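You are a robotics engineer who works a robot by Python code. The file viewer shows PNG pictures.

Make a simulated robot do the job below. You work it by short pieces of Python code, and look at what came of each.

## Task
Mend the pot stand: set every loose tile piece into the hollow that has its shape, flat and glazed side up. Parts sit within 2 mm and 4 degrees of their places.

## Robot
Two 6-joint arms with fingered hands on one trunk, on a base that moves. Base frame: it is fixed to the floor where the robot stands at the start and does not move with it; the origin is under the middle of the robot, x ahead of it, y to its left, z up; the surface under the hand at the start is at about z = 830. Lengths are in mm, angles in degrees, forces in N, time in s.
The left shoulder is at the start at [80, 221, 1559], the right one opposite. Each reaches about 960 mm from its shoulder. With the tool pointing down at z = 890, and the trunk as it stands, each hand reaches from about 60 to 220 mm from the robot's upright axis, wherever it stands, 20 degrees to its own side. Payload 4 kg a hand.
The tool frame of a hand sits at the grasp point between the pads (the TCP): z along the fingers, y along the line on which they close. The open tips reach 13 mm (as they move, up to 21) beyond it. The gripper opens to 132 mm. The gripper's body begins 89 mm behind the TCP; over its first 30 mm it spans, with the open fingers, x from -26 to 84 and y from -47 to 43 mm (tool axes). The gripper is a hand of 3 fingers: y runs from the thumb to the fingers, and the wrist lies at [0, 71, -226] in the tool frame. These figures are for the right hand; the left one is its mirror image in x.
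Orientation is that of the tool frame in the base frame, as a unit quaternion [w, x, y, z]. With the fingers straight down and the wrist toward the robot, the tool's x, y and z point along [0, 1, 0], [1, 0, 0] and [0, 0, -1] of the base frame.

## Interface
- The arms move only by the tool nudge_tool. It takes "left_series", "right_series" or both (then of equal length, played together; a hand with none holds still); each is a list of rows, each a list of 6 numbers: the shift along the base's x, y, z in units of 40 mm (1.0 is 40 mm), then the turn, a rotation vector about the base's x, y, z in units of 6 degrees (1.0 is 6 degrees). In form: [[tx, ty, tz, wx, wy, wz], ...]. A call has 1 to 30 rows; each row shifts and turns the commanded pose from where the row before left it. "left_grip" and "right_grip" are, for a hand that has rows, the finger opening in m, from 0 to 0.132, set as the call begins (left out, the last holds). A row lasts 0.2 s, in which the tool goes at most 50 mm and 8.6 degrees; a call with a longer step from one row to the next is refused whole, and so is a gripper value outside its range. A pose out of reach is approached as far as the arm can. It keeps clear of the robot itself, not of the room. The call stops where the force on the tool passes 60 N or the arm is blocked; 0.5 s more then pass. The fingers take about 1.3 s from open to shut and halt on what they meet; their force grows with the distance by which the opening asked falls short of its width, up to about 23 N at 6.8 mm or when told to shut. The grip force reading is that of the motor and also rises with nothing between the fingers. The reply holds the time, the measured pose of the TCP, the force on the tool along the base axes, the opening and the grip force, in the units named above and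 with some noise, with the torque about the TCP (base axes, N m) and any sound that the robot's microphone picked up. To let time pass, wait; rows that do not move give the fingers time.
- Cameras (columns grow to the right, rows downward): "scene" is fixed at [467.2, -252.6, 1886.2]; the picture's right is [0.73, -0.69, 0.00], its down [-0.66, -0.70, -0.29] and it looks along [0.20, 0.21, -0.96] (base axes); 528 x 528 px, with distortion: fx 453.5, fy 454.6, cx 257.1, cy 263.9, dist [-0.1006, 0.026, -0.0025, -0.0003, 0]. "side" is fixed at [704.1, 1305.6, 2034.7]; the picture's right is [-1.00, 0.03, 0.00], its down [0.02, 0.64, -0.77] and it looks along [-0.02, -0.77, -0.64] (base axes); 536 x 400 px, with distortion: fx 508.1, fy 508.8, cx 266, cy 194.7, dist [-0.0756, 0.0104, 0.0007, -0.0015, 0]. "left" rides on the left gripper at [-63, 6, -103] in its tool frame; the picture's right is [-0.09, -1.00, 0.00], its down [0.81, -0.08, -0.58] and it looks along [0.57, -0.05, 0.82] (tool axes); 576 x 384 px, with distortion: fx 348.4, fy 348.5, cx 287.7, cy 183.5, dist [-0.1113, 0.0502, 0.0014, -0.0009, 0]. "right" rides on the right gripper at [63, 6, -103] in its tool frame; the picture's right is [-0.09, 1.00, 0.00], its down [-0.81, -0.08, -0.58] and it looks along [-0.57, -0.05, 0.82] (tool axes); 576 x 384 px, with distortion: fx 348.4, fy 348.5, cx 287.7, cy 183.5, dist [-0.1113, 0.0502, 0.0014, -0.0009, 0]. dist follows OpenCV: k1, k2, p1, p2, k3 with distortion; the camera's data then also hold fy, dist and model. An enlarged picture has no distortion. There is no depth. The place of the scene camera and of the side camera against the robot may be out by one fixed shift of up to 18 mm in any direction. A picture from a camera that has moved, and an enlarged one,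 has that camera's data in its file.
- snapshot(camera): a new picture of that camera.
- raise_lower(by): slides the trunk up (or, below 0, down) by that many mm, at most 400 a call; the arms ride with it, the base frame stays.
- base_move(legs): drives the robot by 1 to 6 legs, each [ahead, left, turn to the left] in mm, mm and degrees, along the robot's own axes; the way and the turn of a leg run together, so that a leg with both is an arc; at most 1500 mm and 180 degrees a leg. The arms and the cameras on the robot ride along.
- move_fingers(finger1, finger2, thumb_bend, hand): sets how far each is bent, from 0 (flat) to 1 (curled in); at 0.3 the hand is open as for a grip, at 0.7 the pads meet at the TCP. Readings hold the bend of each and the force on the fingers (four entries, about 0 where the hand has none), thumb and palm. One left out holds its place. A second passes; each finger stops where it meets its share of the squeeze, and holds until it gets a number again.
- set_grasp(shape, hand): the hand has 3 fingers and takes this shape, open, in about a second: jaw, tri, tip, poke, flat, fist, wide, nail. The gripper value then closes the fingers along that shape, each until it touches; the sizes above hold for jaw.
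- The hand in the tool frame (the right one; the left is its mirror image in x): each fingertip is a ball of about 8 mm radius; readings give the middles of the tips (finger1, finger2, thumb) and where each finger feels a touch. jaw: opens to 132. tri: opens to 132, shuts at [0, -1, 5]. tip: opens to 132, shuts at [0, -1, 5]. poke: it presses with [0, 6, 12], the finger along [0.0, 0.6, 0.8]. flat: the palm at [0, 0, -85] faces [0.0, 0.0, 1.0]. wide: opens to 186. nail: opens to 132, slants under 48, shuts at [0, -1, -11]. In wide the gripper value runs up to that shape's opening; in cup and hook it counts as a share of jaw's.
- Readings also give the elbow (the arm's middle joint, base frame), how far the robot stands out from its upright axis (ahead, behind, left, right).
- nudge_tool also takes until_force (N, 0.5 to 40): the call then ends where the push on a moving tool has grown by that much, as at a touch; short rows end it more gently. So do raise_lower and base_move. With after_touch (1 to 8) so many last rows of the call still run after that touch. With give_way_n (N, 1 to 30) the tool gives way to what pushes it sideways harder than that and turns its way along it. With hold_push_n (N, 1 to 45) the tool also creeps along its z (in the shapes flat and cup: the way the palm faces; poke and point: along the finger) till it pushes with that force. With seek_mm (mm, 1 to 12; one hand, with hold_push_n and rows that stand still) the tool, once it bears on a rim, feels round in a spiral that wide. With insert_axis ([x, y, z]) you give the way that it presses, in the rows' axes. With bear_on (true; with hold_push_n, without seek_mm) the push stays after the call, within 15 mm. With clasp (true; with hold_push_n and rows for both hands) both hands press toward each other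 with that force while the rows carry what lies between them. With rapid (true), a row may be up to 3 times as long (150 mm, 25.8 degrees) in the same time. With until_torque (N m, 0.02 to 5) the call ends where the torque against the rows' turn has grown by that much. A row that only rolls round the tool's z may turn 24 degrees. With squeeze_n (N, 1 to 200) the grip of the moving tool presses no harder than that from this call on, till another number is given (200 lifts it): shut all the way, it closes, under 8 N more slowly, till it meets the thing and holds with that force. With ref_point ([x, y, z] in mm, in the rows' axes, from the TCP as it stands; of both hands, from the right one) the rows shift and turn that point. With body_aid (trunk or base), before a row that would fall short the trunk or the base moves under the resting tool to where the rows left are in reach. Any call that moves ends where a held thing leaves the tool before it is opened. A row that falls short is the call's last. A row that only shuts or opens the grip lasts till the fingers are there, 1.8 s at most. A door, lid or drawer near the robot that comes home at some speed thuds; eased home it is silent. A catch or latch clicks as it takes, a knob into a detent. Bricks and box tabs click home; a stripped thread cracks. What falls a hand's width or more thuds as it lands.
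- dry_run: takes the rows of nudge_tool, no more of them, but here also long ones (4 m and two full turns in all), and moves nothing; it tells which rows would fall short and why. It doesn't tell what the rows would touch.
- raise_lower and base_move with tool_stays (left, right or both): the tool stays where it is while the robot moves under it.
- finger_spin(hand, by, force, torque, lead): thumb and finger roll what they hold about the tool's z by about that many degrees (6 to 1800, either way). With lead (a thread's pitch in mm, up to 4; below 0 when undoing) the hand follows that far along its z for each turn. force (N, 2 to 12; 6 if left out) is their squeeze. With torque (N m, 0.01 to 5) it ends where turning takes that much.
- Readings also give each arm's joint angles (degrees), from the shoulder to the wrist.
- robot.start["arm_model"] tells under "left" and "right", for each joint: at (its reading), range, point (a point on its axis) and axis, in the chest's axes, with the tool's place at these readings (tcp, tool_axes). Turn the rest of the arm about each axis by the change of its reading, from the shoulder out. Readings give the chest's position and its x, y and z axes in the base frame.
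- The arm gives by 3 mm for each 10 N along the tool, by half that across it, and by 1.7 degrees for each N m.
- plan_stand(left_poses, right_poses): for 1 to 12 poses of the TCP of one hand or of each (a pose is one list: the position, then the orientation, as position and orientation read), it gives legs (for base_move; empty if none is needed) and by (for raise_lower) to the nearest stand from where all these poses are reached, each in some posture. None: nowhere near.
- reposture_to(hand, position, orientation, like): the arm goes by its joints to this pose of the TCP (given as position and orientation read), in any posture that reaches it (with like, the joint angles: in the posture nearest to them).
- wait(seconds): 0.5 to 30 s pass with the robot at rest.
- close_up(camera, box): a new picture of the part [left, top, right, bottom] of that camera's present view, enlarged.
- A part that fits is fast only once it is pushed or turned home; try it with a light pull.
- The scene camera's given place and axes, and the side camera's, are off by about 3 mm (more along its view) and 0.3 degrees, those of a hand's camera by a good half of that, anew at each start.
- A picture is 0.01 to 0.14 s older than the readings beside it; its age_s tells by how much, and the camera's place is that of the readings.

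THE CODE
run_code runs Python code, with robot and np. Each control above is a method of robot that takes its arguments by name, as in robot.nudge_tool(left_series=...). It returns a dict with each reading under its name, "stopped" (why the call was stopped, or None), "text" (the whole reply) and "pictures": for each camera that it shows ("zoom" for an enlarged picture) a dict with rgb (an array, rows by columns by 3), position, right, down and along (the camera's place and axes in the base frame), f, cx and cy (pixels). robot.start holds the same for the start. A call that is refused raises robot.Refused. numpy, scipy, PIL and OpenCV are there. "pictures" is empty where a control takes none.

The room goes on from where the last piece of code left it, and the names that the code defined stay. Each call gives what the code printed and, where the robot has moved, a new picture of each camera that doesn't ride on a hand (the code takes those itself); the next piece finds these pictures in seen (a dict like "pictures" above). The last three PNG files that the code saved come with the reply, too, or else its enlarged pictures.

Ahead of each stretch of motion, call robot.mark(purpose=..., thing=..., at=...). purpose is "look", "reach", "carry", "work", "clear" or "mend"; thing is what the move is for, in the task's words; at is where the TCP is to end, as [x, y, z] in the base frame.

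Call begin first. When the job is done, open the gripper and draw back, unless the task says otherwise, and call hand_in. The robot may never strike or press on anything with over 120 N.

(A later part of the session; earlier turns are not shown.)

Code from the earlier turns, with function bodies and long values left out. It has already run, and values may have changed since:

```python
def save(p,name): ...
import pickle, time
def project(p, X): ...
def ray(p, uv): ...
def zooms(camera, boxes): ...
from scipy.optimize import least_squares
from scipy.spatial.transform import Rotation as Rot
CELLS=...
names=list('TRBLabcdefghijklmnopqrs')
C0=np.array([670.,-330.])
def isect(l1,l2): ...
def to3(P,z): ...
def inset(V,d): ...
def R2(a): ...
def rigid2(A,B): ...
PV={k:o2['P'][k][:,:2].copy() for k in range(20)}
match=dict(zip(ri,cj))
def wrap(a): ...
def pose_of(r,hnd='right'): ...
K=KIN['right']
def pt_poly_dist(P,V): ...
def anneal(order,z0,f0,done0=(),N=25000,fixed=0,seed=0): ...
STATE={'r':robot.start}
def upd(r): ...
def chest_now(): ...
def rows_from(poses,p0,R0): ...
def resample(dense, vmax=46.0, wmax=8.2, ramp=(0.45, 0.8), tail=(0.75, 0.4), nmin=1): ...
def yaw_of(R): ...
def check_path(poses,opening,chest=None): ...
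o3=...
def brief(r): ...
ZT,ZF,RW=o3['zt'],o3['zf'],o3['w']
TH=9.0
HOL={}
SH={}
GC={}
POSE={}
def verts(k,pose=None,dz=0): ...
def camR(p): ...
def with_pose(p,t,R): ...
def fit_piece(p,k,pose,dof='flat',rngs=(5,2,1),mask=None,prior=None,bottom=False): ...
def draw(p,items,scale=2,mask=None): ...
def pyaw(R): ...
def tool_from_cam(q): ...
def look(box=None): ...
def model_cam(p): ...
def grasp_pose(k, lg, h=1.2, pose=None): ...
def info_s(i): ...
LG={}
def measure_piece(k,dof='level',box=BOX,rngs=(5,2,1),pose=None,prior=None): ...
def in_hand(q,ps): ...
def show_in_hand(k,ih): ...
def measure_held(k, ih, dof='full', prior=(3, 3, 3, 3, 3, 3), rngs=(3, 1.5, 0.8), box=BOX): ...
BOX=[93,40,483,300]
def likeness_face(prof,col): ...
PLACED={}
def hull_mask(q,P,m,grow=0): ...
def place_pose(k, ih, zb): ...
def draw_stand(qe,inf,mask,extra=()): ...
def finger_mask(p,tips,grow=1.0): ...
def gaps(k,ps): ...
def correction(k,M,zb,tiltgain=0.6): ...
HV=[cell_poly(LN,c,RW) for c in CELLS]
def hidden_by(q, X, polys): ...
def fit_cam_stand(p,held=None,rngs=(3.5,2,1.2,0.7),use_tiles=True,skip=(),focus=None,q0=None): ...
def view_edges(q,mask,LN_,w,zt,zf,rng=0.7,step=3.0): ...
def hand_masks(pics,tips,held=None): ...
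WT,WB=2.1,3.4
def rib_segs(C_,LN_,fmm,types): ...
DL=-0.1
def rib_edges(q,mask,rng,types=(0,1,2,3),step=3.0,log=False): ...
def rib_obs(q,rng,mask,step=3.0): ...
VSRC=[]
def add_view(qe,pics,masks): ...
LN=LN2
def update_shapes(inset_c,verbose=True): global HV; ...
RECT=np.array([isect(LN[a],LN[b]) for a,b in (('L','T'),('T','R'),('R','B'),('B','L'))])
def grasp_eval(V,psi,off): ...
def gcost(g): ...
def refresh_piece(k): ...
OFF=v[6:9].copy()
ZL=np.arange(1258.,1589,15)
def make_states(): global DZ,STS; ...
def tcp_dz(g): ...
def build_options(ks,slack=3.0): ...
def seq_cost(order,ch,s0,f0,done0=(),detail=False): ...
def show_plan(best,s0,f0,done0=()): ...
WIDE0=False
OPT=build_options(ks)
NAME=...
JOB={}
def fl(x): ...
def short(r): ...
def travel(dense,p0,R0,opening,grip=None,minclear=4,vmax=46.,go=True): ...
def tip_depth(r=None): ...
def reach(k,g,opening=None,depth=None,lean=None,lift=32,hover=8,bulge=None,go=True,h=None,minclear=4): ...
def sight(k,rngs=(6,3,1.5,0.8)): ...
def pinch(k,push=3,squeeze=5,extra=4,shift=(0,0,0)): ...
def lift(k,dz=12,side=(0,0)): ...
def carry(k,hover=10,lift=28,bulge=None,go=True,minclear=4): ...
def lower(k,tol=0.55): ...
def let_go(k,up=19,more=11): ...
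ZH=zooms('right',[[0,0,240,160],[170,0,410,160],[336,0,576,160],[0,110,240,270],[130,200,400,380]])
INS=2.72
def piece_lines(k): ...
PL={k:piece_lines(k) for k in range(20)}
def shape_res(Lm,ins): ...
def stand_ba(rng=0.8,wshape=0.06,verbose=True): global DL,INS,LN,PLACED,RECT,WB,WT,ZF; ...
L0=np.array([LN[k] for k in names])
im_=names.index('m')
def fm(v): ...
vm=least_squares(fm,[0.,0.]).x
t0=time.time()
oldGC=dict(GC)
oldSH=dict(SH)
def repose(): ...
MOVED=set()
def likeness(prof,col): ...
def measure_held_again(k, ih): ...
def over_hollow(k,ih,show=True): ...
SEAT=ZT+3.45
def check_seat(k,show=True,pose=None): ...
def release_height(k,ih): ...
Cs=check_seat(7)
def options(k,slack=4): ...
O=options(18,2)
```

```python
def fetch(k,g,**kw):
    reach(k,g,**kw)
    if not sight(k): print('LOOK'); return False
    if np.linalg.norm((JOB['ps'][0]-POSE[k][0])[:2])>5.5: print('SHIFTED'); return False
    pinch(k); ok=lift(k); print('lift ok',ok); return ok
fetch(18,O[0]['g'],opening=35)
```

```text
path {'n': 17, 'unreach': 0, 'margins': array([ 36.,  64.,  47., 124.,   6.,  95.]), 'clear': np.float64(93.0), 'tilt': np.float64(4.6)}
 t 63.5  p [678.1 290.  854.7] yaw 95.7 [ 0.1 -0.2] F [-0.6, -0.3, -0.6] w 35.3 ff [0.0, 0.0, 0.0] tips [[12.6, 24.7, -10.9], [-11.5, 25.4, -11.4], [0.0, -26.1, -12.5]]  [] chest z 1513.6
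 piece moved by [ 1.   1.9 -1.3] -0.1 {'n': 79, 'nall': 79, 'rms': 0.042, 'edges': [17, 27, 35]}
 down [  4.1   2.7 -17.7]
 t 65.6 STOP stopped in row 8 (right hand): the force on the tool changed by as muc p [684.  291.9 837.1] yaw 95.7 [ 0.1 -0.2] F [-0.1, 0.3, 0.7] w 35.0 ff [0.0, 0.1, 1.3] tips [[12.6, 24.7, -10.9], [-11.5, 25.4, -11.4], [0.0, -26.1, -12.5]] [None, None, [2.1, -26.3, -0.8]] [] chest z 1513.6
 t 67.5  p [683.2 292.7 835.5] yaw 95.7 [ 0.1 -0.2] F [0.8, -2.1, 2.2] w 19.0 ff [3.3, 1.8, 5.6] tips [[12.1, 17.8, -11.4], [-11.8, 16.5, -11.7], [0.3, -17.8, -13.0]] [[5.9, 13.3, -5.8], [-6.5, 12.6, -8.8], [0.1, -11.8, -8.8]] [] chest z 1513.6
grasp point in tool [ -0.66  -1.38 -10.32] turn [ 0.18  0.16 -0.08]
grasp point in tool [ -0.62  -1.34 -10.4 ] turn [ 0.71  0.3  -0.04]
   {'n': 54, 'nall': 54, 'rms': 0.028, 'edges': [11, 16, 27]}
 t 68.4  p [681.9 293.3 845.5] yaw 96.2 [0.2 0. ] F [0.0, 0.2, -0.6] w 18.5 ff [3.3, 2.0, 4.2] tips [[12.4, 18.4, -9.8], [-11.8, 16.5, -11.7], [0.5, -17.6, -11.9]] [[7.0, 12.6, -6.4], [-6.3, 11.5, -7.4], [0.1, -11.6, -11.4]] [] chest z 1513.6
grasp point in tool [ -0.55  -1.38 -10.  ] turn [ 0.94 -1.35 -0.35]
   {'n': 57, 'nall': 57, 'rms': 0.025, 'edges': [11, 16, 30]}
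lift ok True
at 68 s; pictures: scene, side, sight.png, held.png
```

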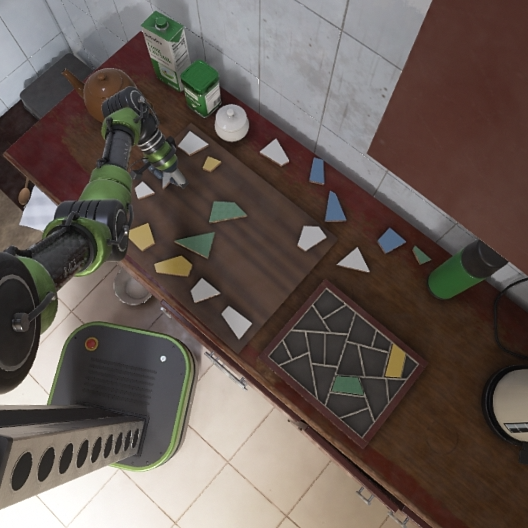

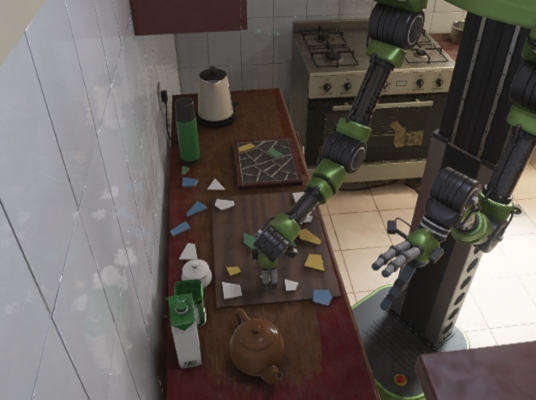

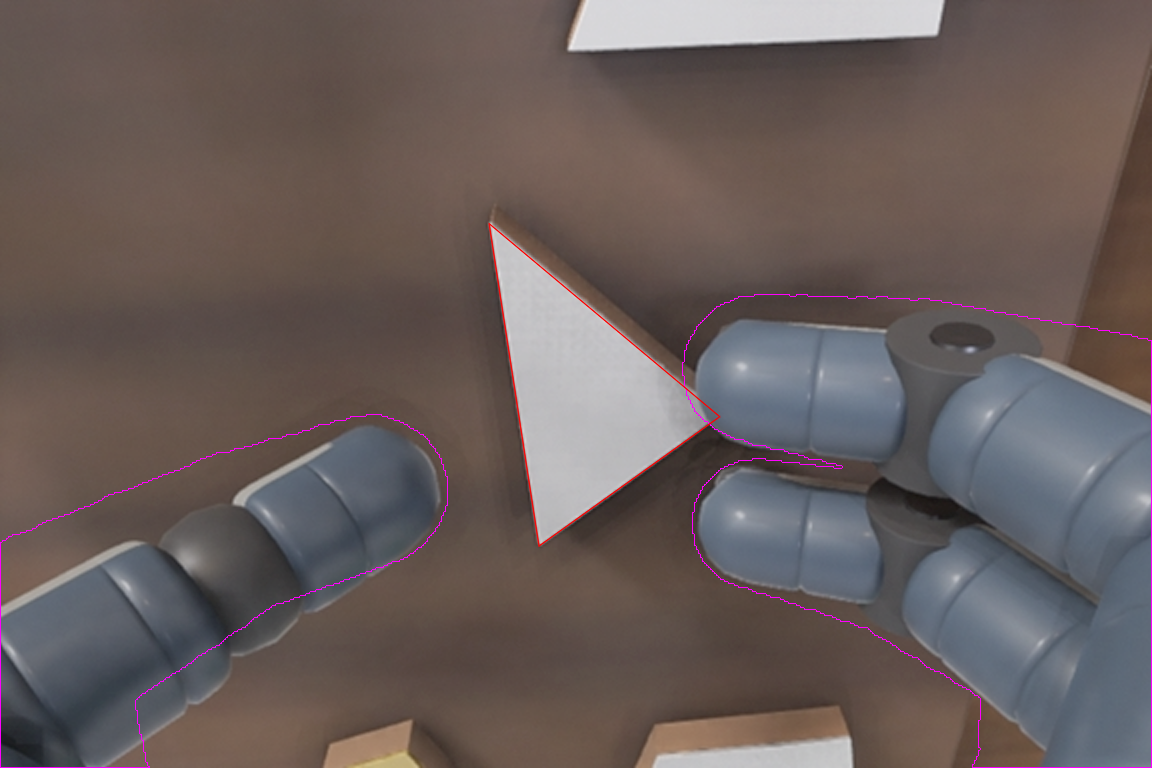

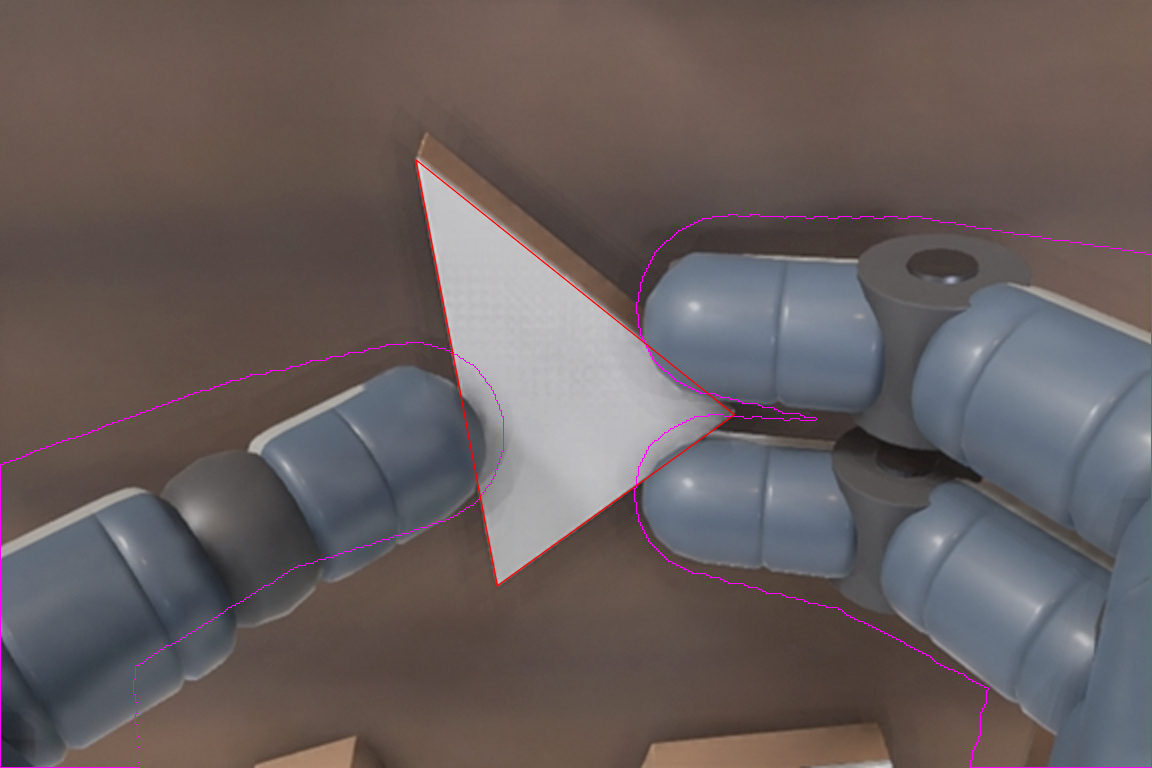

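```python
carry(18); gm=lower(18); print('least gap',gm)
```

```text
path {'n': 19, 'unreach': 0, 'margins': array([ 30.,  65.,  51., 124.,   6.,  48.]), 'clear': np.float64(84.7), 'tilt': np.float64(1.6)}
 t 73.3  p [ 712.  -439.3  859.7] yaw 94.8 [1.1 1.3] F [-0.1, 1.1, -0.4] w 18.9 ff [3.7, 2.1, 4.4] tips [[11.5, 17.0, -11.2], [-11.8, 16.5, -11.7], [0.5, -17.6, -11.9]] [[7.3, 12.4, -5.3], [-7.7, 12.5, -7.7], [-0.8, -11.1, -11.1]] [] chest z 1513.4
   in hand [-1.  -1.3 -9.9] 49 49 0.021 | stand 142 135 25 0.084 [ 0.38  0.57 -0.12] | over hollow [1.17 2.36 8.02] [-0.3  0.7 -0.5] gaps [-0.8  3.6  0.7]
 release at 3.0 [-1.0, 3.0, 0.2]
 t 74.2  p [ 711.1 -441.4  856.9] yaw 95.1 [1.1 1.1] F [-0.8, -0.7, -0.5] w 18.9 ff [3.7, 2.2, 4.5] tips [[11.5, 17.0, -11.2], [-11.8, 16.5, -11.7], [0.5, -17.6, -11.9]] [[7.2, 11.7, -5.9], [-6.4, 12.1, -8.3], [0.1, -11.2, -11.3]] [] chest z 1513.4
   in hand [-1.  -1.3 -9.9] 55 55 0.015 | stand 144 133 29 0.09 [ 1.23  2.05 -1.27] | over hollow [ 0.37 -0.15  5.42] [0.2 0.5 0.1] gaps [1.5 1.5 1.9]
 t 75.0  p [ 711.7 -439.7  856.1] yaw 95.3 [1.1 1.1] F [-0.5, -0.3, 0.5] w 18.9 ff [3.7, 2.1, 4.4] tips [[11.5, 17.0, -11.2], [-11.8, 16.5, -11.7], [0.5, -17.6, -11.9]] [[6.8, 12.2, -5.8], [-6.9, 12.0, -8.2], [0.0, -11.1, -11.3]] [] chest z 1513.4
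   in hand [ -1.   -1.3 -10. ] 55 55 0.018 | stand 142 131 29 0.075 [ 0.23  1.91 -0.94] | over hollow [ 0.11 -0.44  4.  ] [0.2 0.5 0.1] gaps [1.9 1.2 1.9]
least gap 1.185522741844159
at 75 s; pictures: scene, side, over.png
```

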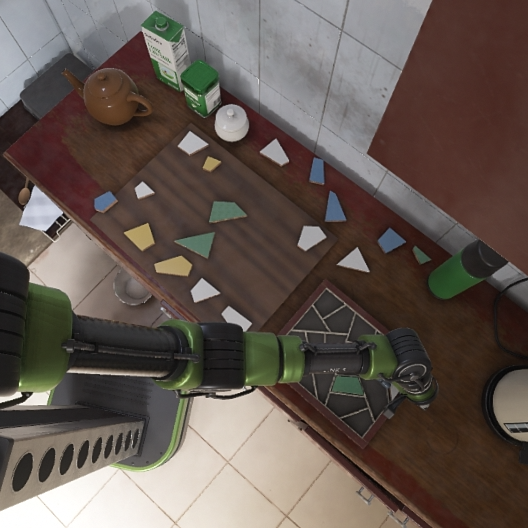

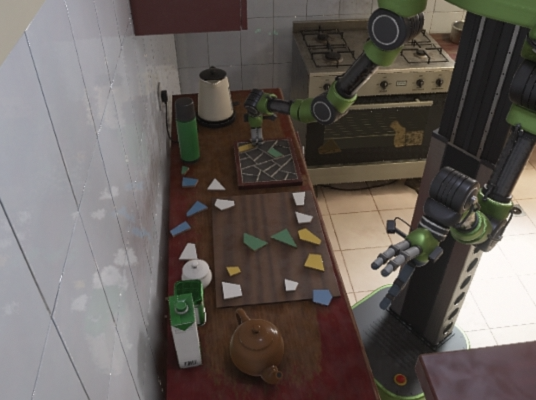

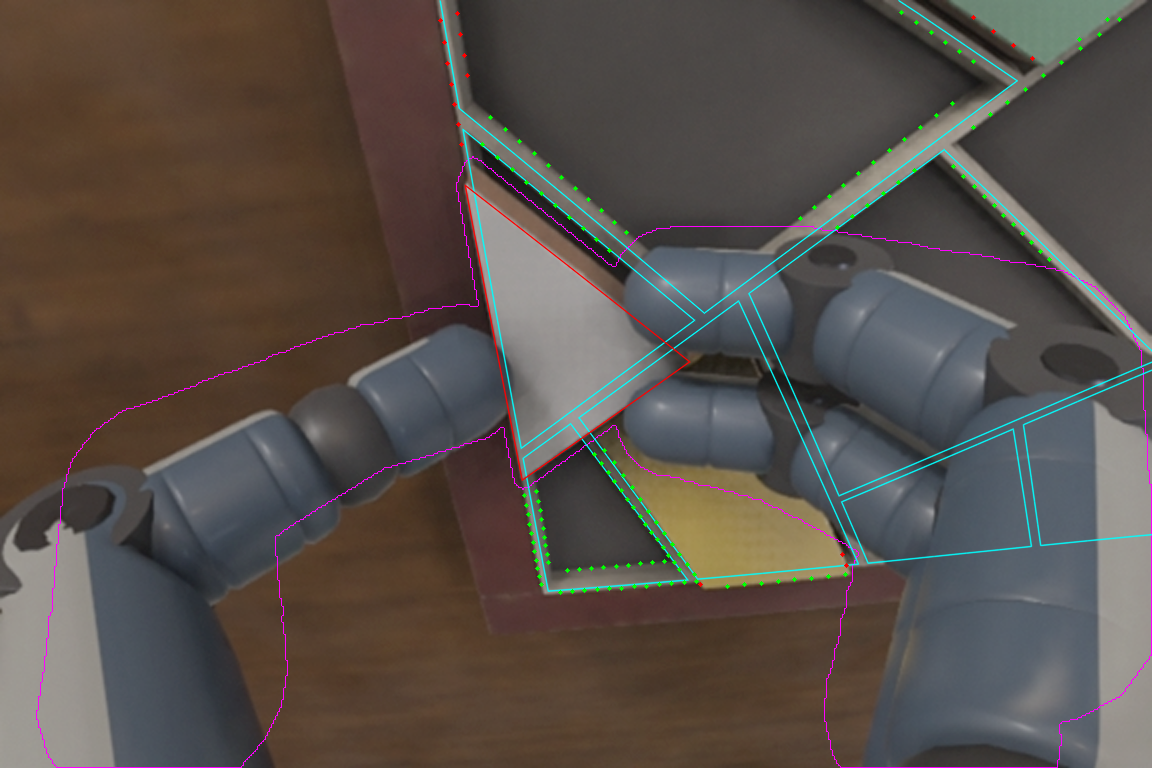

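```python
let_go(18,up=17)
```

```text
t 77.5  p [ 711.5 -441.7  872.4] yaw 95.3 [1.1 1.1] F [0.0, 0.0, 0.3] w 32.2 ff [0.0, 0.0, 0.0] tips [[11.3, 24.2, -11.4], [-11.6, 23.3, -10.7], [-0.3, -24.6, -11.1]]  [] chest z 1513.4
  stand 165 141 30 0.074 | free fit corner heights [-0.6 -0.6 -0.5] {'n': 65, 'nall': 65, 'rms': 0.013, 'edges': [17, 27, 21]}
  flat fit [-0.3  -0.42] -0.4 gaps [2.05 1.07 1.5 ] 65 65 0.059 SEATED
at 77 s; pictures: scene, side, seat.png
```

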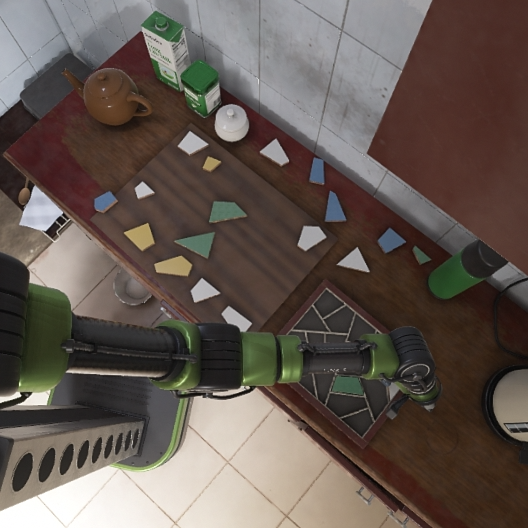

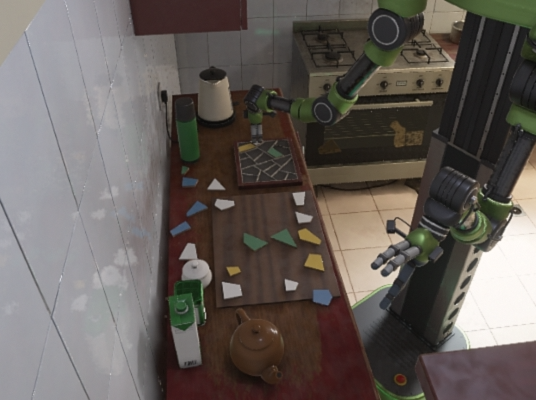

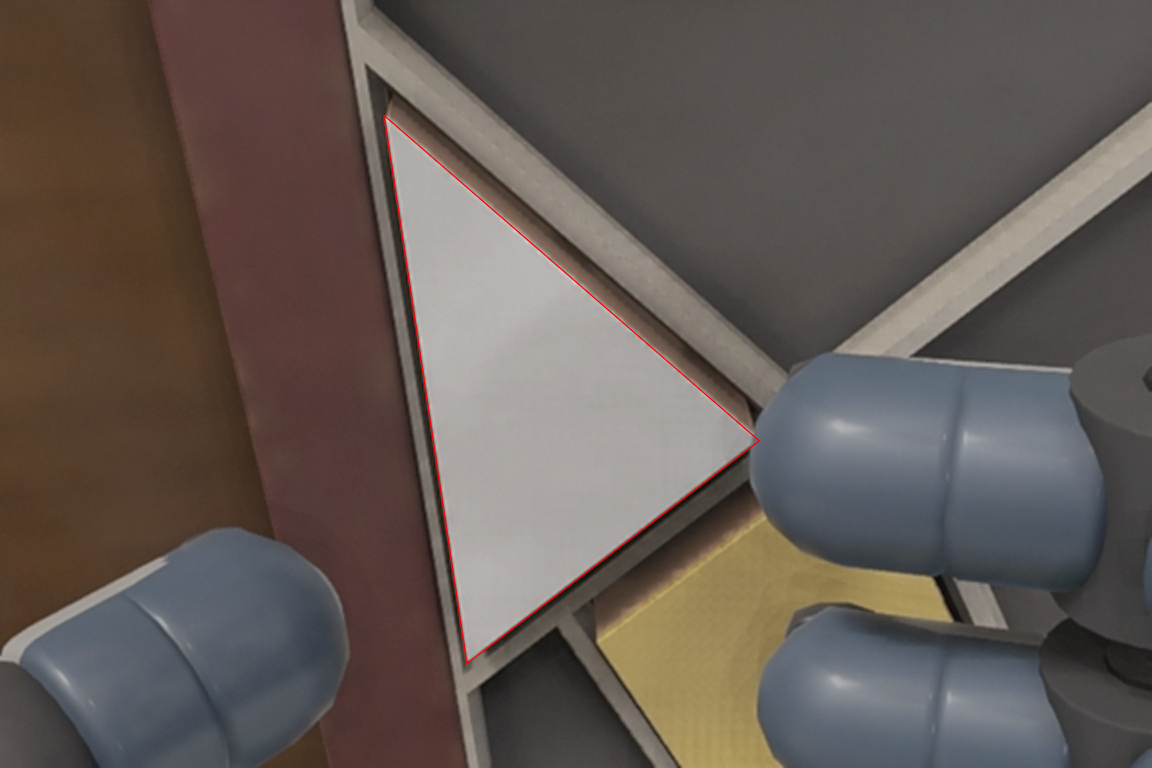

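```python
def replan(ks,N=20000,seeds=(0,1),gain=1.6,first=None):
    global OPT,WIDE0
    OPT=build_options(ks,3.0)
    for k in OPT:
        for o_ in OPT[k]: o_['c']*=gain
    r=STATE['r']; b=np.array(r['robot x, y, heading']); s0=int(np.argmin(np.linalg.norm(STS[:,:2]-b[:2],axis=1)+np.abs(STS[:,3]-r['chest position'][2])))
    p,R=pose_of(r); ch=chest_now(); S=ch[0]+ch[1]@K['S']; W=p+R@K['wt']; f0=wrap(yaw_of(R)-np.degrees(np.arctan2(W[1]-S[1],W[0]-S[0])))
    WIDE0=r['right_shape']!='nail'; ks=list(OPT)
    if first is not None: ks=[first]+[k for k in ks if k!=first]
    best=min([anneal(ks,s0,f0,tuple(PLACED),N=N,fixed=int(first is not None),seed=s) for s in seeds],key=lambda b:b[0]); show_plan(best,s0,f0,tuple(PLACED)); return best
BLK=0.7; SHAPEC=1.0
for k in range(20):
    if k not in PLACED: refresh_piece(k)
best=replan([k for k in range(20) if k not in PLACED and k!=6])
```

```text
cost 149.9
0 #0 F psi -172 off -3.0 t0 f1 w53 c4.6 cl15 phi 146->-27 A1513 A1513 over [1, 8] 
13 #0 S psi 176 off 0.0 t1 f0 w51 c3.7 cl148 phi 105->89 A1513 A1513 over [9, 12] 
12 #0 S psi 126 off 3.0 t3 f3 w73 c7.1 cl230 phi 88->-56 A1513 A1513 over [4, 13] BLOCKED
10 #0 S psi -54 off 1.0 t0 f8 w75 c6.6 cl102 phi -66->-82 A1513 A1513 over [14, 16] 
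17 #0 F psi -84 off 0.0 t1 f2 w68 c4.4 cl311 phi -57->68 A1513 A1513 over [4, 8, 9] 
2 #0 F psi 88 off 0.0 t10 f1 w69 c8.2 cl11 phi 65->-91 A1318 A1318 over [0, 7] BLOCKED
14 #3 F psi -100 off 1.0 t11 f1 w59 c9.8 cl232 phi -142->-90 A1318 A1318 over [1, 10] BLOCKED
5 #0 F psi 88 off 3.0 t13 f4 w44 c10.0 cl18 phi 97->105 A1318 A1318 over [8] 
3 #0 F psi 134 off 0.0 t2 f9 w32 c9.4 cl0 phi 122->-2 A1318 A1588 over [13, 17] BLOCKED
16 #0 S psi 58 off -1.0 t8 f6 w41 c5.5 cl299 phi 36->-61 A1588 A1438 over [15] 
9 #0 S psi 32 off 0.0 t1 f1 w44 c2.2 cl58 phi 42->58 A1408 A1483 over [3, 5] BLOCKED
4 #0 F psi 142 off -4.0 t12 f17 w35 c14.1 cl52 phi 139->-2 A1483 A1588 over [7, 12] BLOCKED
19 #0 S psi 60 off -1.0 t9 f13 w32 c7.8 cl104 phi 9->-170 B1588 B1588 over [13] BLOCKED
15 #0 S psi 38 off -9.0 t1 f3 w42 c4.3 cl258 phi 6->-82 B1588 B1498 over [7, 16] BLOCKED
8 #0 S psi 80 off -2.0 t0 f2 w46 c4.6 cl125 phi 76->-66 B1498 B1498 over [0, 5, 17] BLOCKED
1 #0 S psi 78 off -2.0 t13 f9 w27 c8.5 cl21 phi 42->-148 B1498 B1498 over [0, 14] BLOCKED
at 77 s; pictures: none, as the robot has not moved
```

```python
g=OPT[12][0]['g']; reach(12,g,opening=92,depth=15,hover=9); print(sight(12), tip_depth(), STATE['r']['right_bend'])
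```

```text
path {'n': 15, 'unreach': 0, 'margins': array([ 31.,  53.,  42., 124.,  22.,  44.]), 'clear': np.float64(85.6), 'tilt': np.float64(1.5)}
 t 81.7  p [614.8 110.6 870.9] yaw 125.7 [-0.1 -0. ] F [0.5, -0.9, -1.3] w 92.0 ff [0.0, 0.0, 0.0] tips [[12.4, 54.1, 4.5], [-11.8, 54.0, 4.5], [0.1, -55.1, 4.7]]  [] chest z 1512.5
 piece moved by [-0.6  1.6 -1.6] 0.2 {'n': 171, 'nall': 171, 'rms': 0.052, 'edges': [32, 91, 48]}
True 15.0 [0.42, 0.42, 0.42]
at 82 s; pictures: scene, side, sight.png
```

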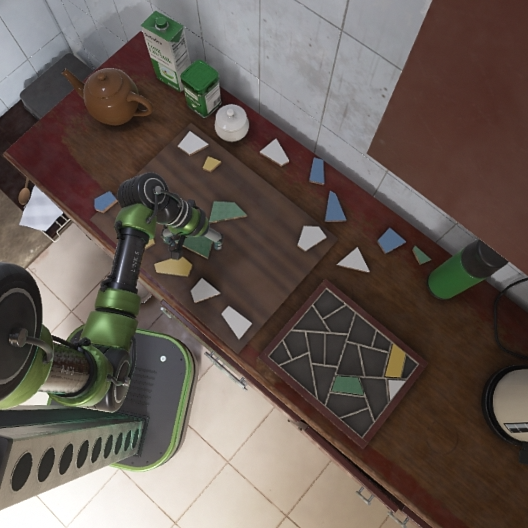

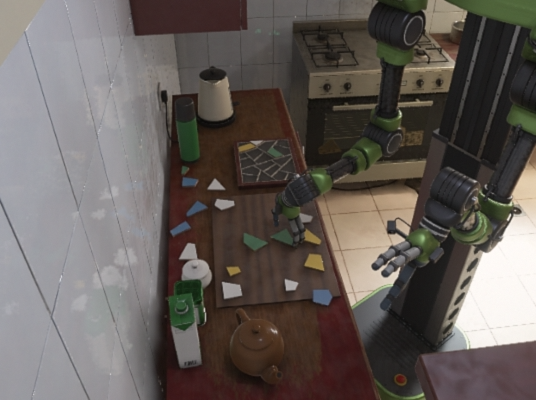

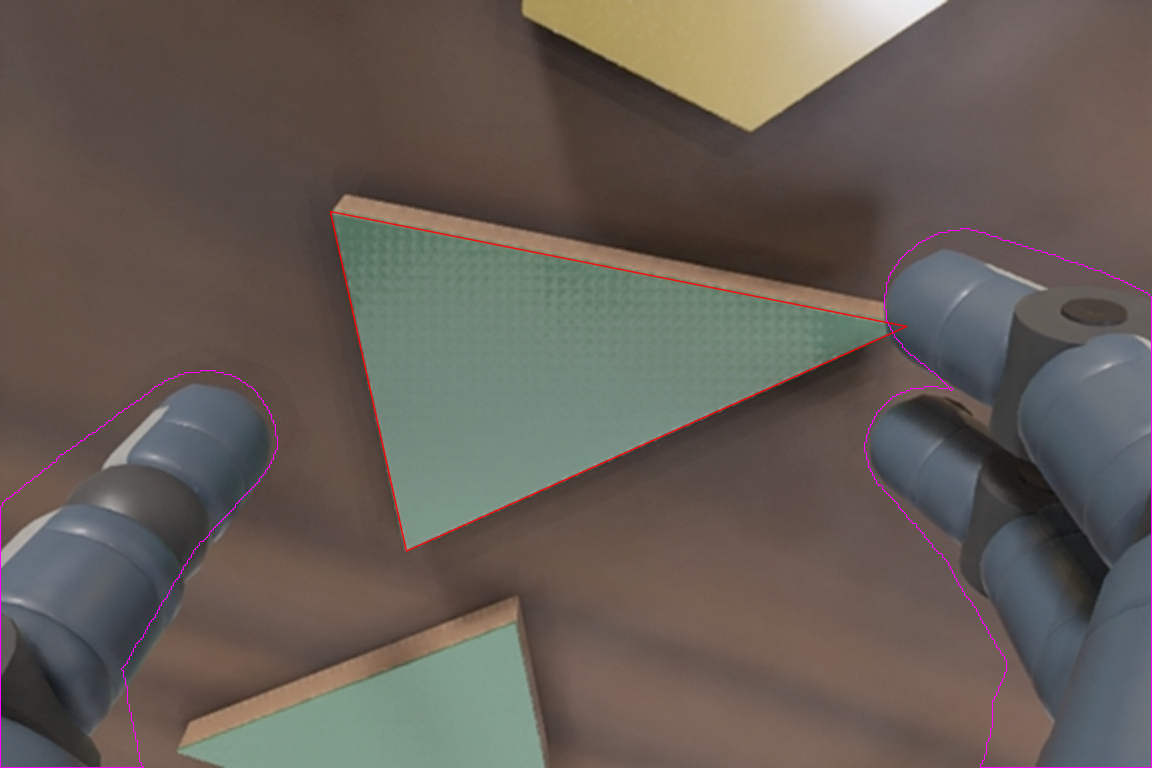

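```python
pinch(12)
```

```text
down [  1.7   2.1 -18.9]
 t 83.9 STOP stopped in row 8 (right hand): the force on the tool changed by as muc p [617.2 112.8 851.9] yaw 126.3 [ 0.  -0.1] F [-0.1, 0.3, 1.2] w 91.9 ff [0.0, 1.2, 0.0] tips [[12.4, 54.1, 4.5], [-11.8, 54.0, 4.5], [0.1, -55.1, 4.7]] [None, [-12.5, 58.1, 13.9], None] [] chest z 1512.5
 t 86.2  p [616.4 115.1 850.5] yaw 126.3 [-0.3 -0.2] F [-1.4, 1.0, 3.0] w 65.3 ff [6.4, 6.4, 3.9] tips [[11.8, 29.6, -9.7], [-11.7, 32.4, -9.0], [-0.5, -51.9, 4.9]] [[6.6, 25.6, -2.1], [-7.1, 29.0, -1.5], [0.3, -46.5, 6.2]] [] chest z 1513.1
grasp point in tool [-0.72 -1.36  3.26] turn [-0.51 -0.04  4.12]
grasp point in tool [-0.72 -1.36  3.26] turn [-0.51 -0.04  4.13]
   {'n': 35, 'nall': 35, 'rms': 0.02, 'edges': [0, 0, 35]}
at 86 s; pictures: scene, side, held.png
```

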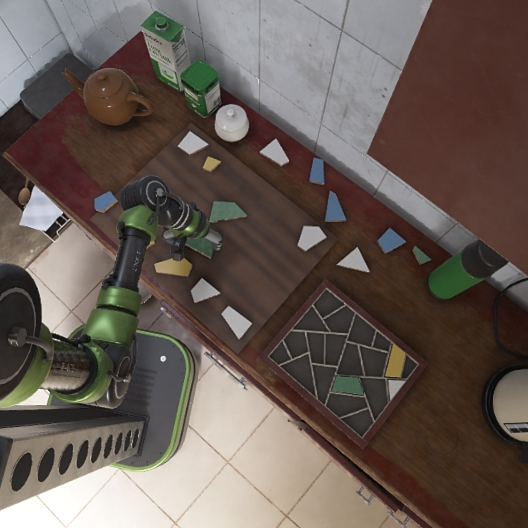

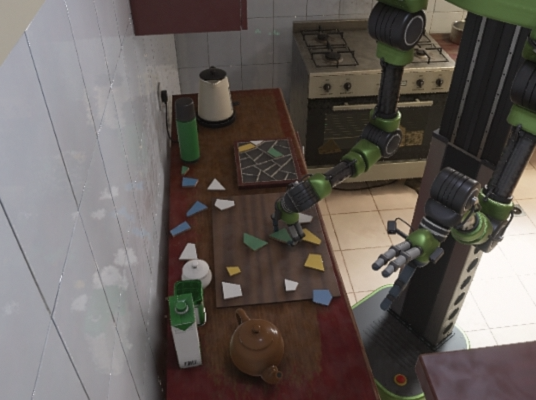

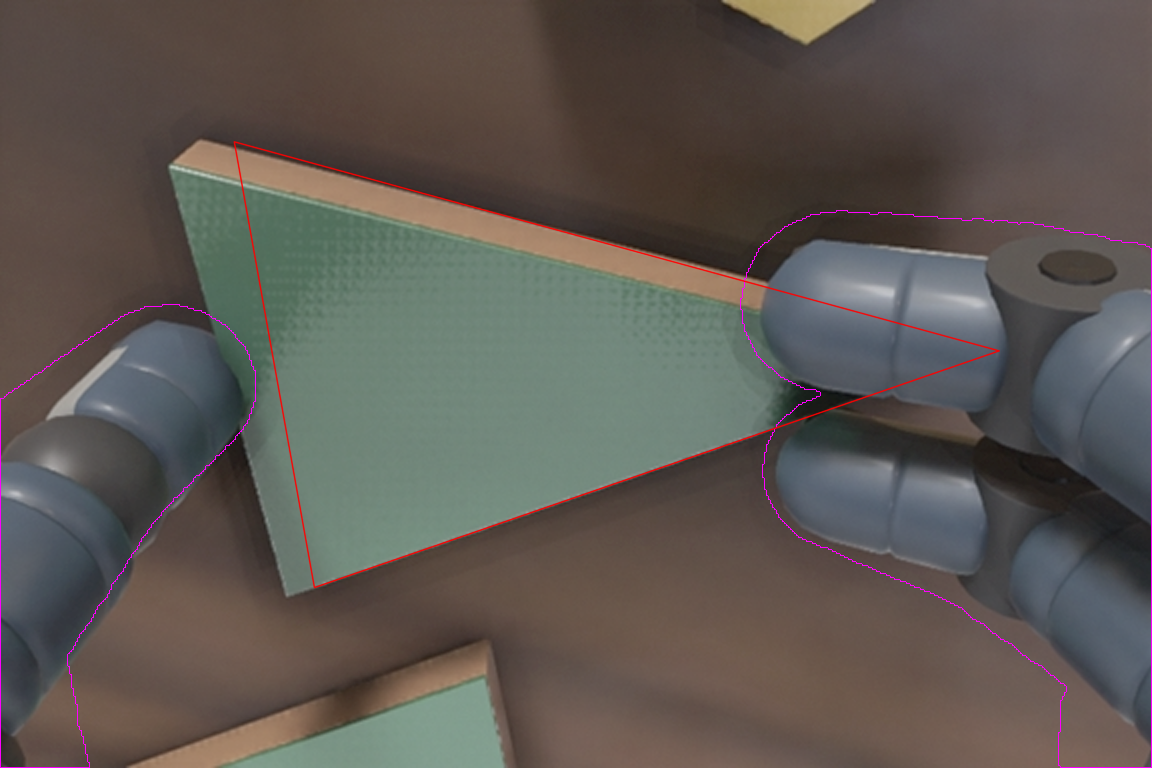

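```python
p,R=pose_of(STATE['r']); robot.mark(purpose='mend',thing=NAME[12],at=fl(p+[0,0,21]))
r=upd(robot.nudge_tool(right_series=[[0,0,0.03,0,0,0],[0,0,0.01,0,0,0],[0,0,0.01,0,0,0],[0,0,0.02,0,0,0],[0,0,0.2,0,0,0],[0,0,0.26,0,0,0]],right_grip=0.104)); short(r)
r=upd(robot.set_grasp(shape='jaw',hand='right')); short(r)
def find_piece(k,span=12,box=[30,0,546,344]):
    z=look(box); q=model_cam(z); m=finger_mask(z,STATE['r']['right_fingertips']); best=None
    for dx in np.arange(-span,span+1,8):
        for dy in np.arange(-span,span+1,8):
            ps,info=fit_piece(q,k,(POSE[k][0]+[dx,dy,0],POSE[k][1]),'flat',mask=m,rngs=(6,3,1.5))
            if info['rms']<1 and (best is None or info['n']>best[1]['n']): best=(ps,info)
    ps=best[0]; print(' found at',np.round(ps[0]-POSE[k][0],1),round(wrap(pyaw(ps[1])-pyaw(POSE[k][1])),1),info_s(best[1])); POSE[k]=ps; MOVED.add(k)
find_piece(12); print(sight(12))
```

```text
t 88.0  p [618.  113.1 871.7] yaw 126.3 [0. 0.] F [-0.6, -0.6, -0.1] w 104.1 ff [0.0, 0.0, 0.0] tips [[12.0, 60.1, 5.4], [-12.4, 59.8, 5.1], [0.1, -61.1, 3.9]]  [] chest z 1513.3
 t 88.9  p [618.1 112.9 871.2] yaw 126.3 [0. 0.] F [-0.3, 0.4, -0.1] w 131.0 ff [0.0, 0.1, 0.0] tips [[11.8, 72.8, 4.6], [-11.6, 73.5, 5.5], [0.2, -73.6, 3.4]]  [] chest z 1513.3
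 found at [ 5.  -1.6  0. ] -0.5 {'n': 78, 'nall': 127, 'rms': 0.095, 'edges': [32, 46, 0]}
 piece moved by [ 0.8 -0.1 -1.7] 0.0 {'n': 173, 'nall': 173, 'rms': 0.054, 'edges': [32, 92, 49]}
True
at 89 s; pictures: scene, side, sight.png
```

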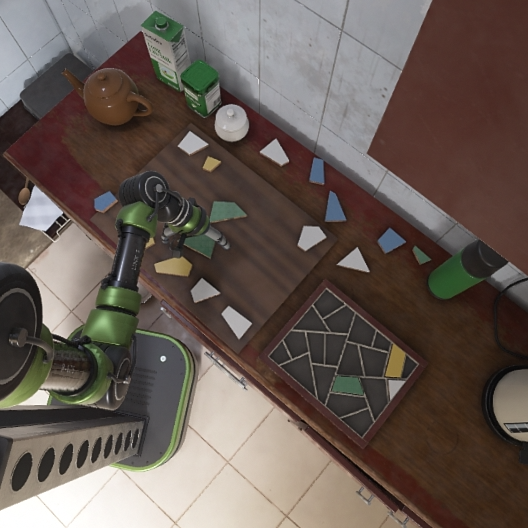

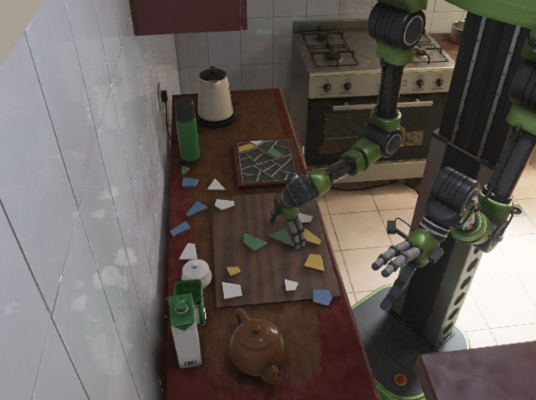

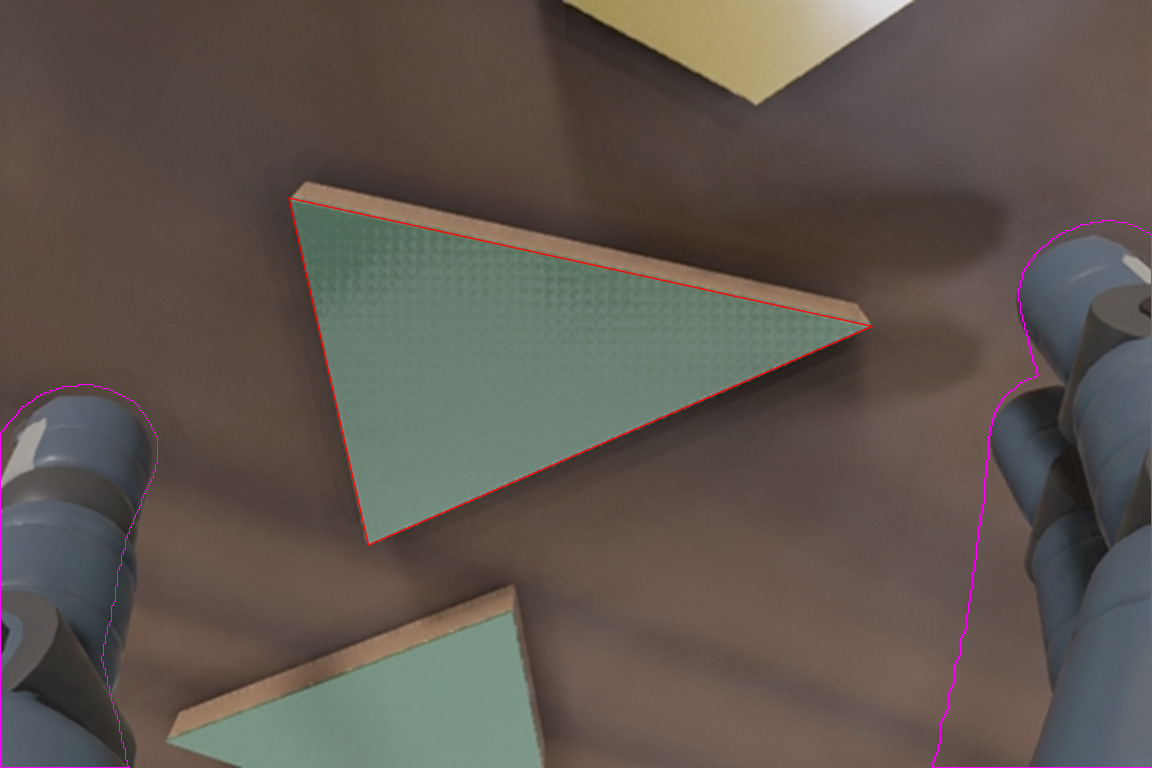

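```python
def pinch(k,push=3,squeeze=5,extra=4,shift=(0,0,0),opening=None,depth=None):
    ps,pt,Rt=JOB['ps'],JOB['pt'],JOB['Rt']; depth=depth or (14.3 if STATE['r']['right_shape']=='jaw' else -1.2); pg,Rg=grasp_pose(k,LG[k],h=0,pose=ps); pg=pg+Rg[:,2]*(13-depth)
    if JOB['lean'] is not None: Rl=Rot.from_rotvec(np.radians(JOB['lean'])).as_matrix(); c=pg+Rg[:,2]*(depth-9); pg=c+Rl@(pg-c); Rg=Rl@Rg
    dp=pg+np.array(shift)-pt; print(' down',np.round(dp,1)); assert np.linalg.norm(dp[:2])<9 and -45<dp[2]<0
    rv=np.degrees(Rot.from_matrix(Rg@Rt.T).as_rotvec()); d=dp[2]+3; kw={} if opening is None else dict(right_grip=opening/1000)
    rows=[fl(np.r_[dp[:2]*0.7/40,d*0.2/40,rv*0.7/6]),fl(np.r_[dp[:2]*0.3/40,d*0.25/40,rv*0.3/6]),[0,0,float(d*0.3/40),0,0,0],[0,0,float(d*0.25/40),0,0,0]]+[[0,0,-1.5/40,0,0,0]]*int(np.ceil((3+extra)/1.5))
    r=upd(robot.nudge_tool(right_series=rows,until_force=push,**kw)); short(r)
    r=upd(robot.nudge_tool(right_series=[[0,0,0,0,0,0]],right_grip=0.0,squeeze_n=squeeze,hold_push_n=push)); short(r)
    # start the fit where the closed tips say the piece is
    T=np.array(r['right_fingertips']); mid=(T[:2,1].mean()+T[2,1])/2; R_=STATE['r']; y=pose_of(r)[1][:,1]
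    pt2,_=tool_from_cam(model_cam(look())); c=ps[1]@np.r_[LG[k]['c'],0]+ps[0]; ps=(ps[0]+y*(mid-(c-pt2)@y),ps[1])
    q,m,ps3,info=measure_piece(k,'level',pose=ps,box=HBOX(),rngs=(6,3,1.5,0.8)); ih=in_hand(q,ps3); show_in_hand(k,ih); JOB['ih0']=ih
    tq,m,ih,info=measure_held(k,ih,box=HBOX()); show_in_hand(k,ih); print('  ',info_s(info)); JOB['ih']=ih; JOB['ih0f']=ih
    save(draw(tq,[(verts(k,ih),(255,0,0))],2,m),'held.png')
def HBOX():
    global BOX
    BOX=[93,40,483,300] if STATE['r']['right_shape']=='nail' else [78,0,498,280]
    return BOX
robot.mark(purpose='reach',thing=NAME[12],at=fl(grasp_pose(12,LG[12],pose=JOB['ps'])[0]+OFF))
pinch(12,opening=90); print('lift ok',lift(12))
```

```text
down [  3.5  -3.9 -18.7]
 t 91.2 STOP stopped in row 9 (right hand): the force on the tool changed by as muc p [620.5 108.7 851.6] yaw 125.3 [ 0.1 -0.1] F [0.2, -0.3, 0.1] w 90.2 ff [0.1, 0.0, 0.1] tips [[11.8, 53.2, 5.1], [-12.1, 53.0, 5.0], [0.3, -54.9, 3.9]]  [] chest z 1513.2
 t 93.2  p [621.4 110.  853. ] yaw 125.4 [ 0.3 -0. ] F [-1.1, 0.3, 3.4] w 68.7 ff [3.3, 4.4, 3.8] tips [[12.2, 41.7, 4.7], [-11.6, 40.9, 4.2], [0.2, -44.8, 4.0]] [[8.3, 41.4, 8.3], [-8.1, 39.4, 10.3], [0.7, -37.8, 4.8]] [] chest z 1513.3
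grasp point in tool [-0.6  -1.97  5.68] turn [0.17 0.21 0.85]
grasp point in tool [-0.72 -1.77  5.8 ] turn [0.98 0.4  1.19]
   {'n': 133, 'nall': 133, 'rms': 0.041, 'edges': [22, 73, 38]}
 t 94.2  p [621.2 109.9 862.7] yaw 125.4 [ 0.3 -0. ] F [0.0, 0.7, -0.2] w 67.8 ff [2.7, 2.8, 4.2] tips [[11.9, 41.4, 5.1], [-11.6, 40.9, 4.2], [-0.2, -43.8, 3.7]] [[6.1, 38.5, 6.2], [-5.5, 37.6, 5.9], [-0.3, -38.6, 6.2]] [] chest z 1513.3
grasp point in tool [-0.73 -1.68  6.22] turn [0.7  0.71 1.14]
   {'n': 131, 'nall': 131, 'rms': 0.04, 'edges': [21, 72, 38]}
lift ok True
at 94 s; pictures: scene, side, held.png
```

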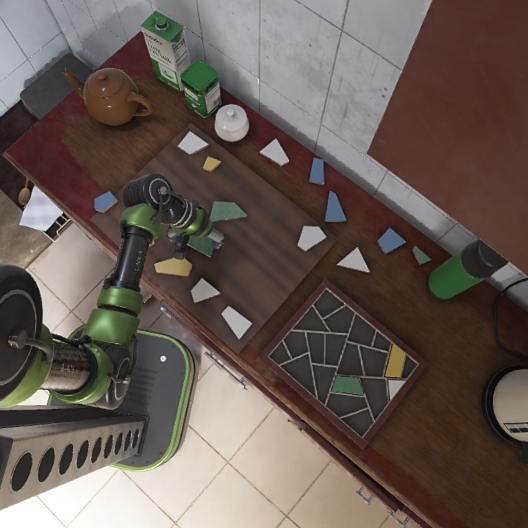

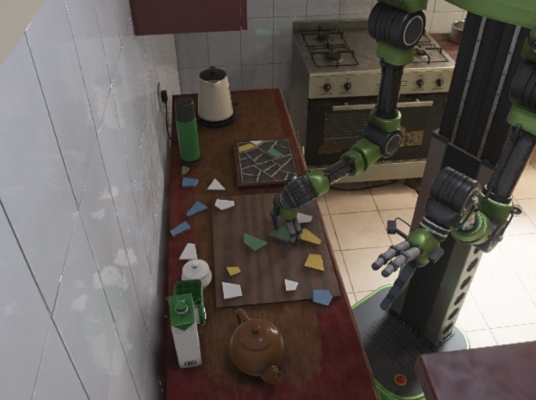

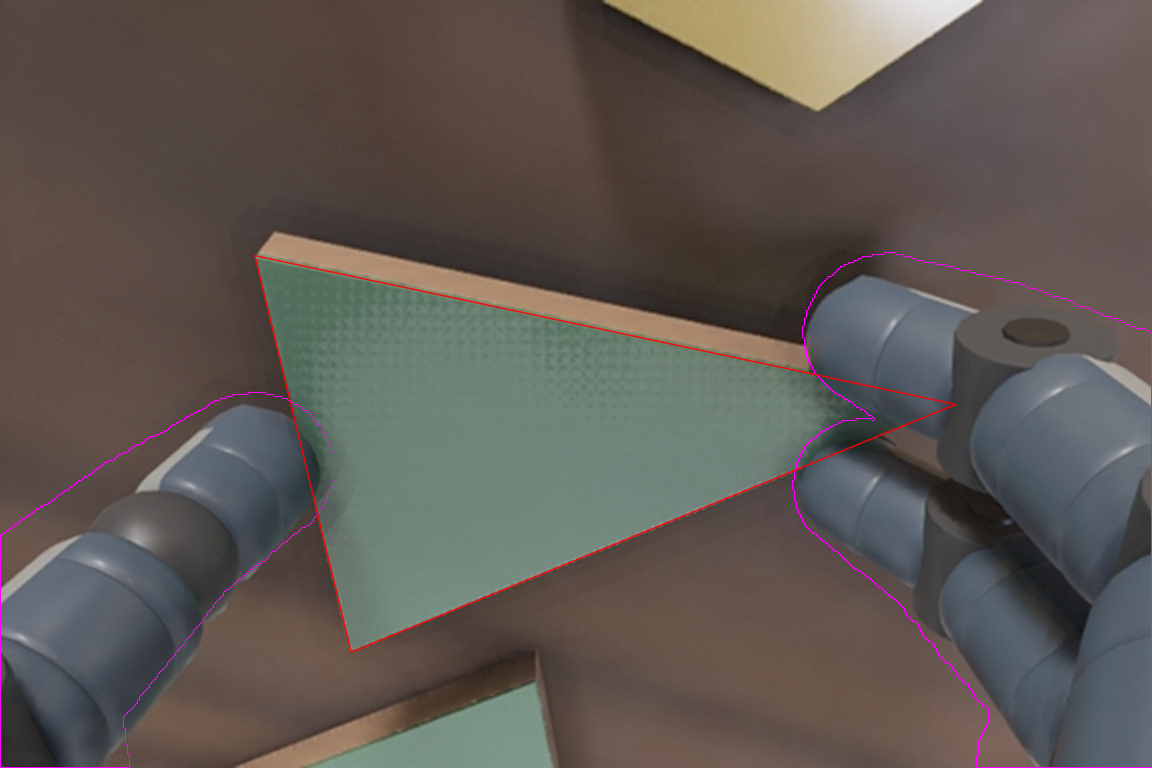

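```python
STAND_OUT=inset(RECT,-22)
def floor_clear(poses,held=None,opening=None):
    T=np.array(STATE['r']['right_fingertips'],float); pts=[T+[0,0,10.5]]
    if held is not None: pts.append(verts(held,JOB['ih'],-TH))
    elif opening is not None:
        z=15 if (STATE['r']['right_shape']=='jaw' or opening>48) else -1; y=opening/2+8; pts.append(np.array([[12,y,z],[-12,y,z],[0,-y,z]]))
    pts=np.vstack(pts); out=[]
    for p,R in poses:
        X=pts@R.T+p-OFF; top=np.array([SEAT if pt_poly_dist(x,STAND_OUT)<8 else 847.0 if x[0]<900 else 839 for x in X]); out.append((X[:,2]-top).min())
    return np.round(out).astype(int).tolist()
def travel(dense,p0,R0,opening,grip=None,minclear=4,vmax=46.,go=True):
    poses=resample(dense,vmax=vmax,tail=(0.7,0.3)); ck=check_path(poses,opening)
    fc=floor_clear(poses,JOB['k'] if grip is None else None,grip); print(' path',ck,'heights',fc)
    assert ck['unreach']==0 and ck['margins'].min()>=0.5 and ck['clear']>minclear and min(fc[1:])>=4, 'path not good'
    rows=rows_from(poses,p0,R0); kw={}
    if len(rows)>29:
        for wm in (9.,10.,11.,12.,13.,14.):
            poses=resample(dense,vmax=vmax,wmax=wm,ramp=(0.35,0.65,0.85),tail=(0.8,0.5,0.22))
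            if len(poses)<=29: break
        rows=rows_from(poses,p0,R0); kw['rapid']=True; print(' rapid',wm,len(rows))
    rows.append([0.]*6)
    if not go: return robot.dry_run(right_series=rows)['text']
    if grip is not None: kw['right_grip']=float(grip)/1000
    r=upd(robot.nudge_tool(right_series=rows,**kw)); short(r); return r
carry(12,hover=11,lift=36); gm=lower(12); print('least gap',gm)
```

```text
path {'n': 33, 'unreach': 0, 'margins': array([ 20.,  47.,  34., 124.,   3.,  82.]), 'clear': np.float64(230.9), 'tilt': np.float64(25.8)} heights [19, 32, 36, 38, 39, 38, 36, 34, 32, 30, 28, 27, 26, 25, 24, 24, 24, 23, 23, 23, 22, 14, 14, 14, 14, 15, 16, 17, 19, 21, 20, 17, 8]
 rapid 10.0 28
 t 100.4  p [ 585.9 -282.6  876.7] yaw -106.8 [-0.6  0.9] F [-0.4, -0.5, 0.6] w 67.8 ff [2.9, 3.1, 3.7] tips [[11.9, 41.4, 5.1], [-11.9, 39.7, 6.6], [-0.2, -43.8, 3.7]] [[5.9, 38.8, 6.0], [-6.5, 38.2, 5.7], [-0.4, -36.8, 5.9]] [] chest z 1512.8
   in hand [-0.8 -1.1  6.2] 129 129 0.042 | stand 127 133 3 0.051 [0.68 1.1  0.1 ] | over hollow [ 1.59 -0.36 10.78] [ 0.  -2.7 -0.5] gaps [ 1.  -0.5  3.2]
 release at -0.6 [-1.0, -0.6, -1.0]
 t 101.9  p [ 584.8 -282.3  867.1] yaw -106.2 [-0.6  3. ] F [0.2, 1.0, 0.0] w 67.8 ff [3.0, 3.0, 3.8] tips [[11.9, 41.4, 5.1], [-11.9, 39.7, 6.6], [-0.2, -43.8, 3.7]] [[6.2, 38.9, 6.2], [-5.5, 37.7, 6.1], [-0.6, -37.7, 5.5]] [] chest z 1512.8
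   in hand [-0.8 -1.1  6.3] 131 131 0.051 | stand 117 133 3 0.052 [0.32 1.65 1.58] | over hollow [-0.55 -0.36  2.11] [-0.2 -0.6  0.2] gaps [2.1 1.6 1. ]
 t 102.9  p [ 585.7 -282.2  864.9] yaw -106.2 [-0.6  3. ] F [-0.4, 0.2, -0.8] w 67.8 ff [3.0, 3.1, 3.8] tips [[11.9, 41.4, 5.1], [-11.8, 40.4, 5.0], [-0.2, -43.8, 3.7]] [[6.4, 38.9, 6.4], [-6.3, 38.0, 5.9], [0.1, -37.1, 5.6]] [] chest z 1512.8
   in hand [-0.8 -1.1  6.3] 129 129 0.048 | stand 110 124 4 0.061 [0.62 1.67 1.03] | over hollow [-0.23 -0.63 -0.2 ] [-0.2 -0.6  0.2] gaps [2.2 1.2 1.3]
least gap 1.203636827007181
at 103 s; pictures: scene, side, over.png
```

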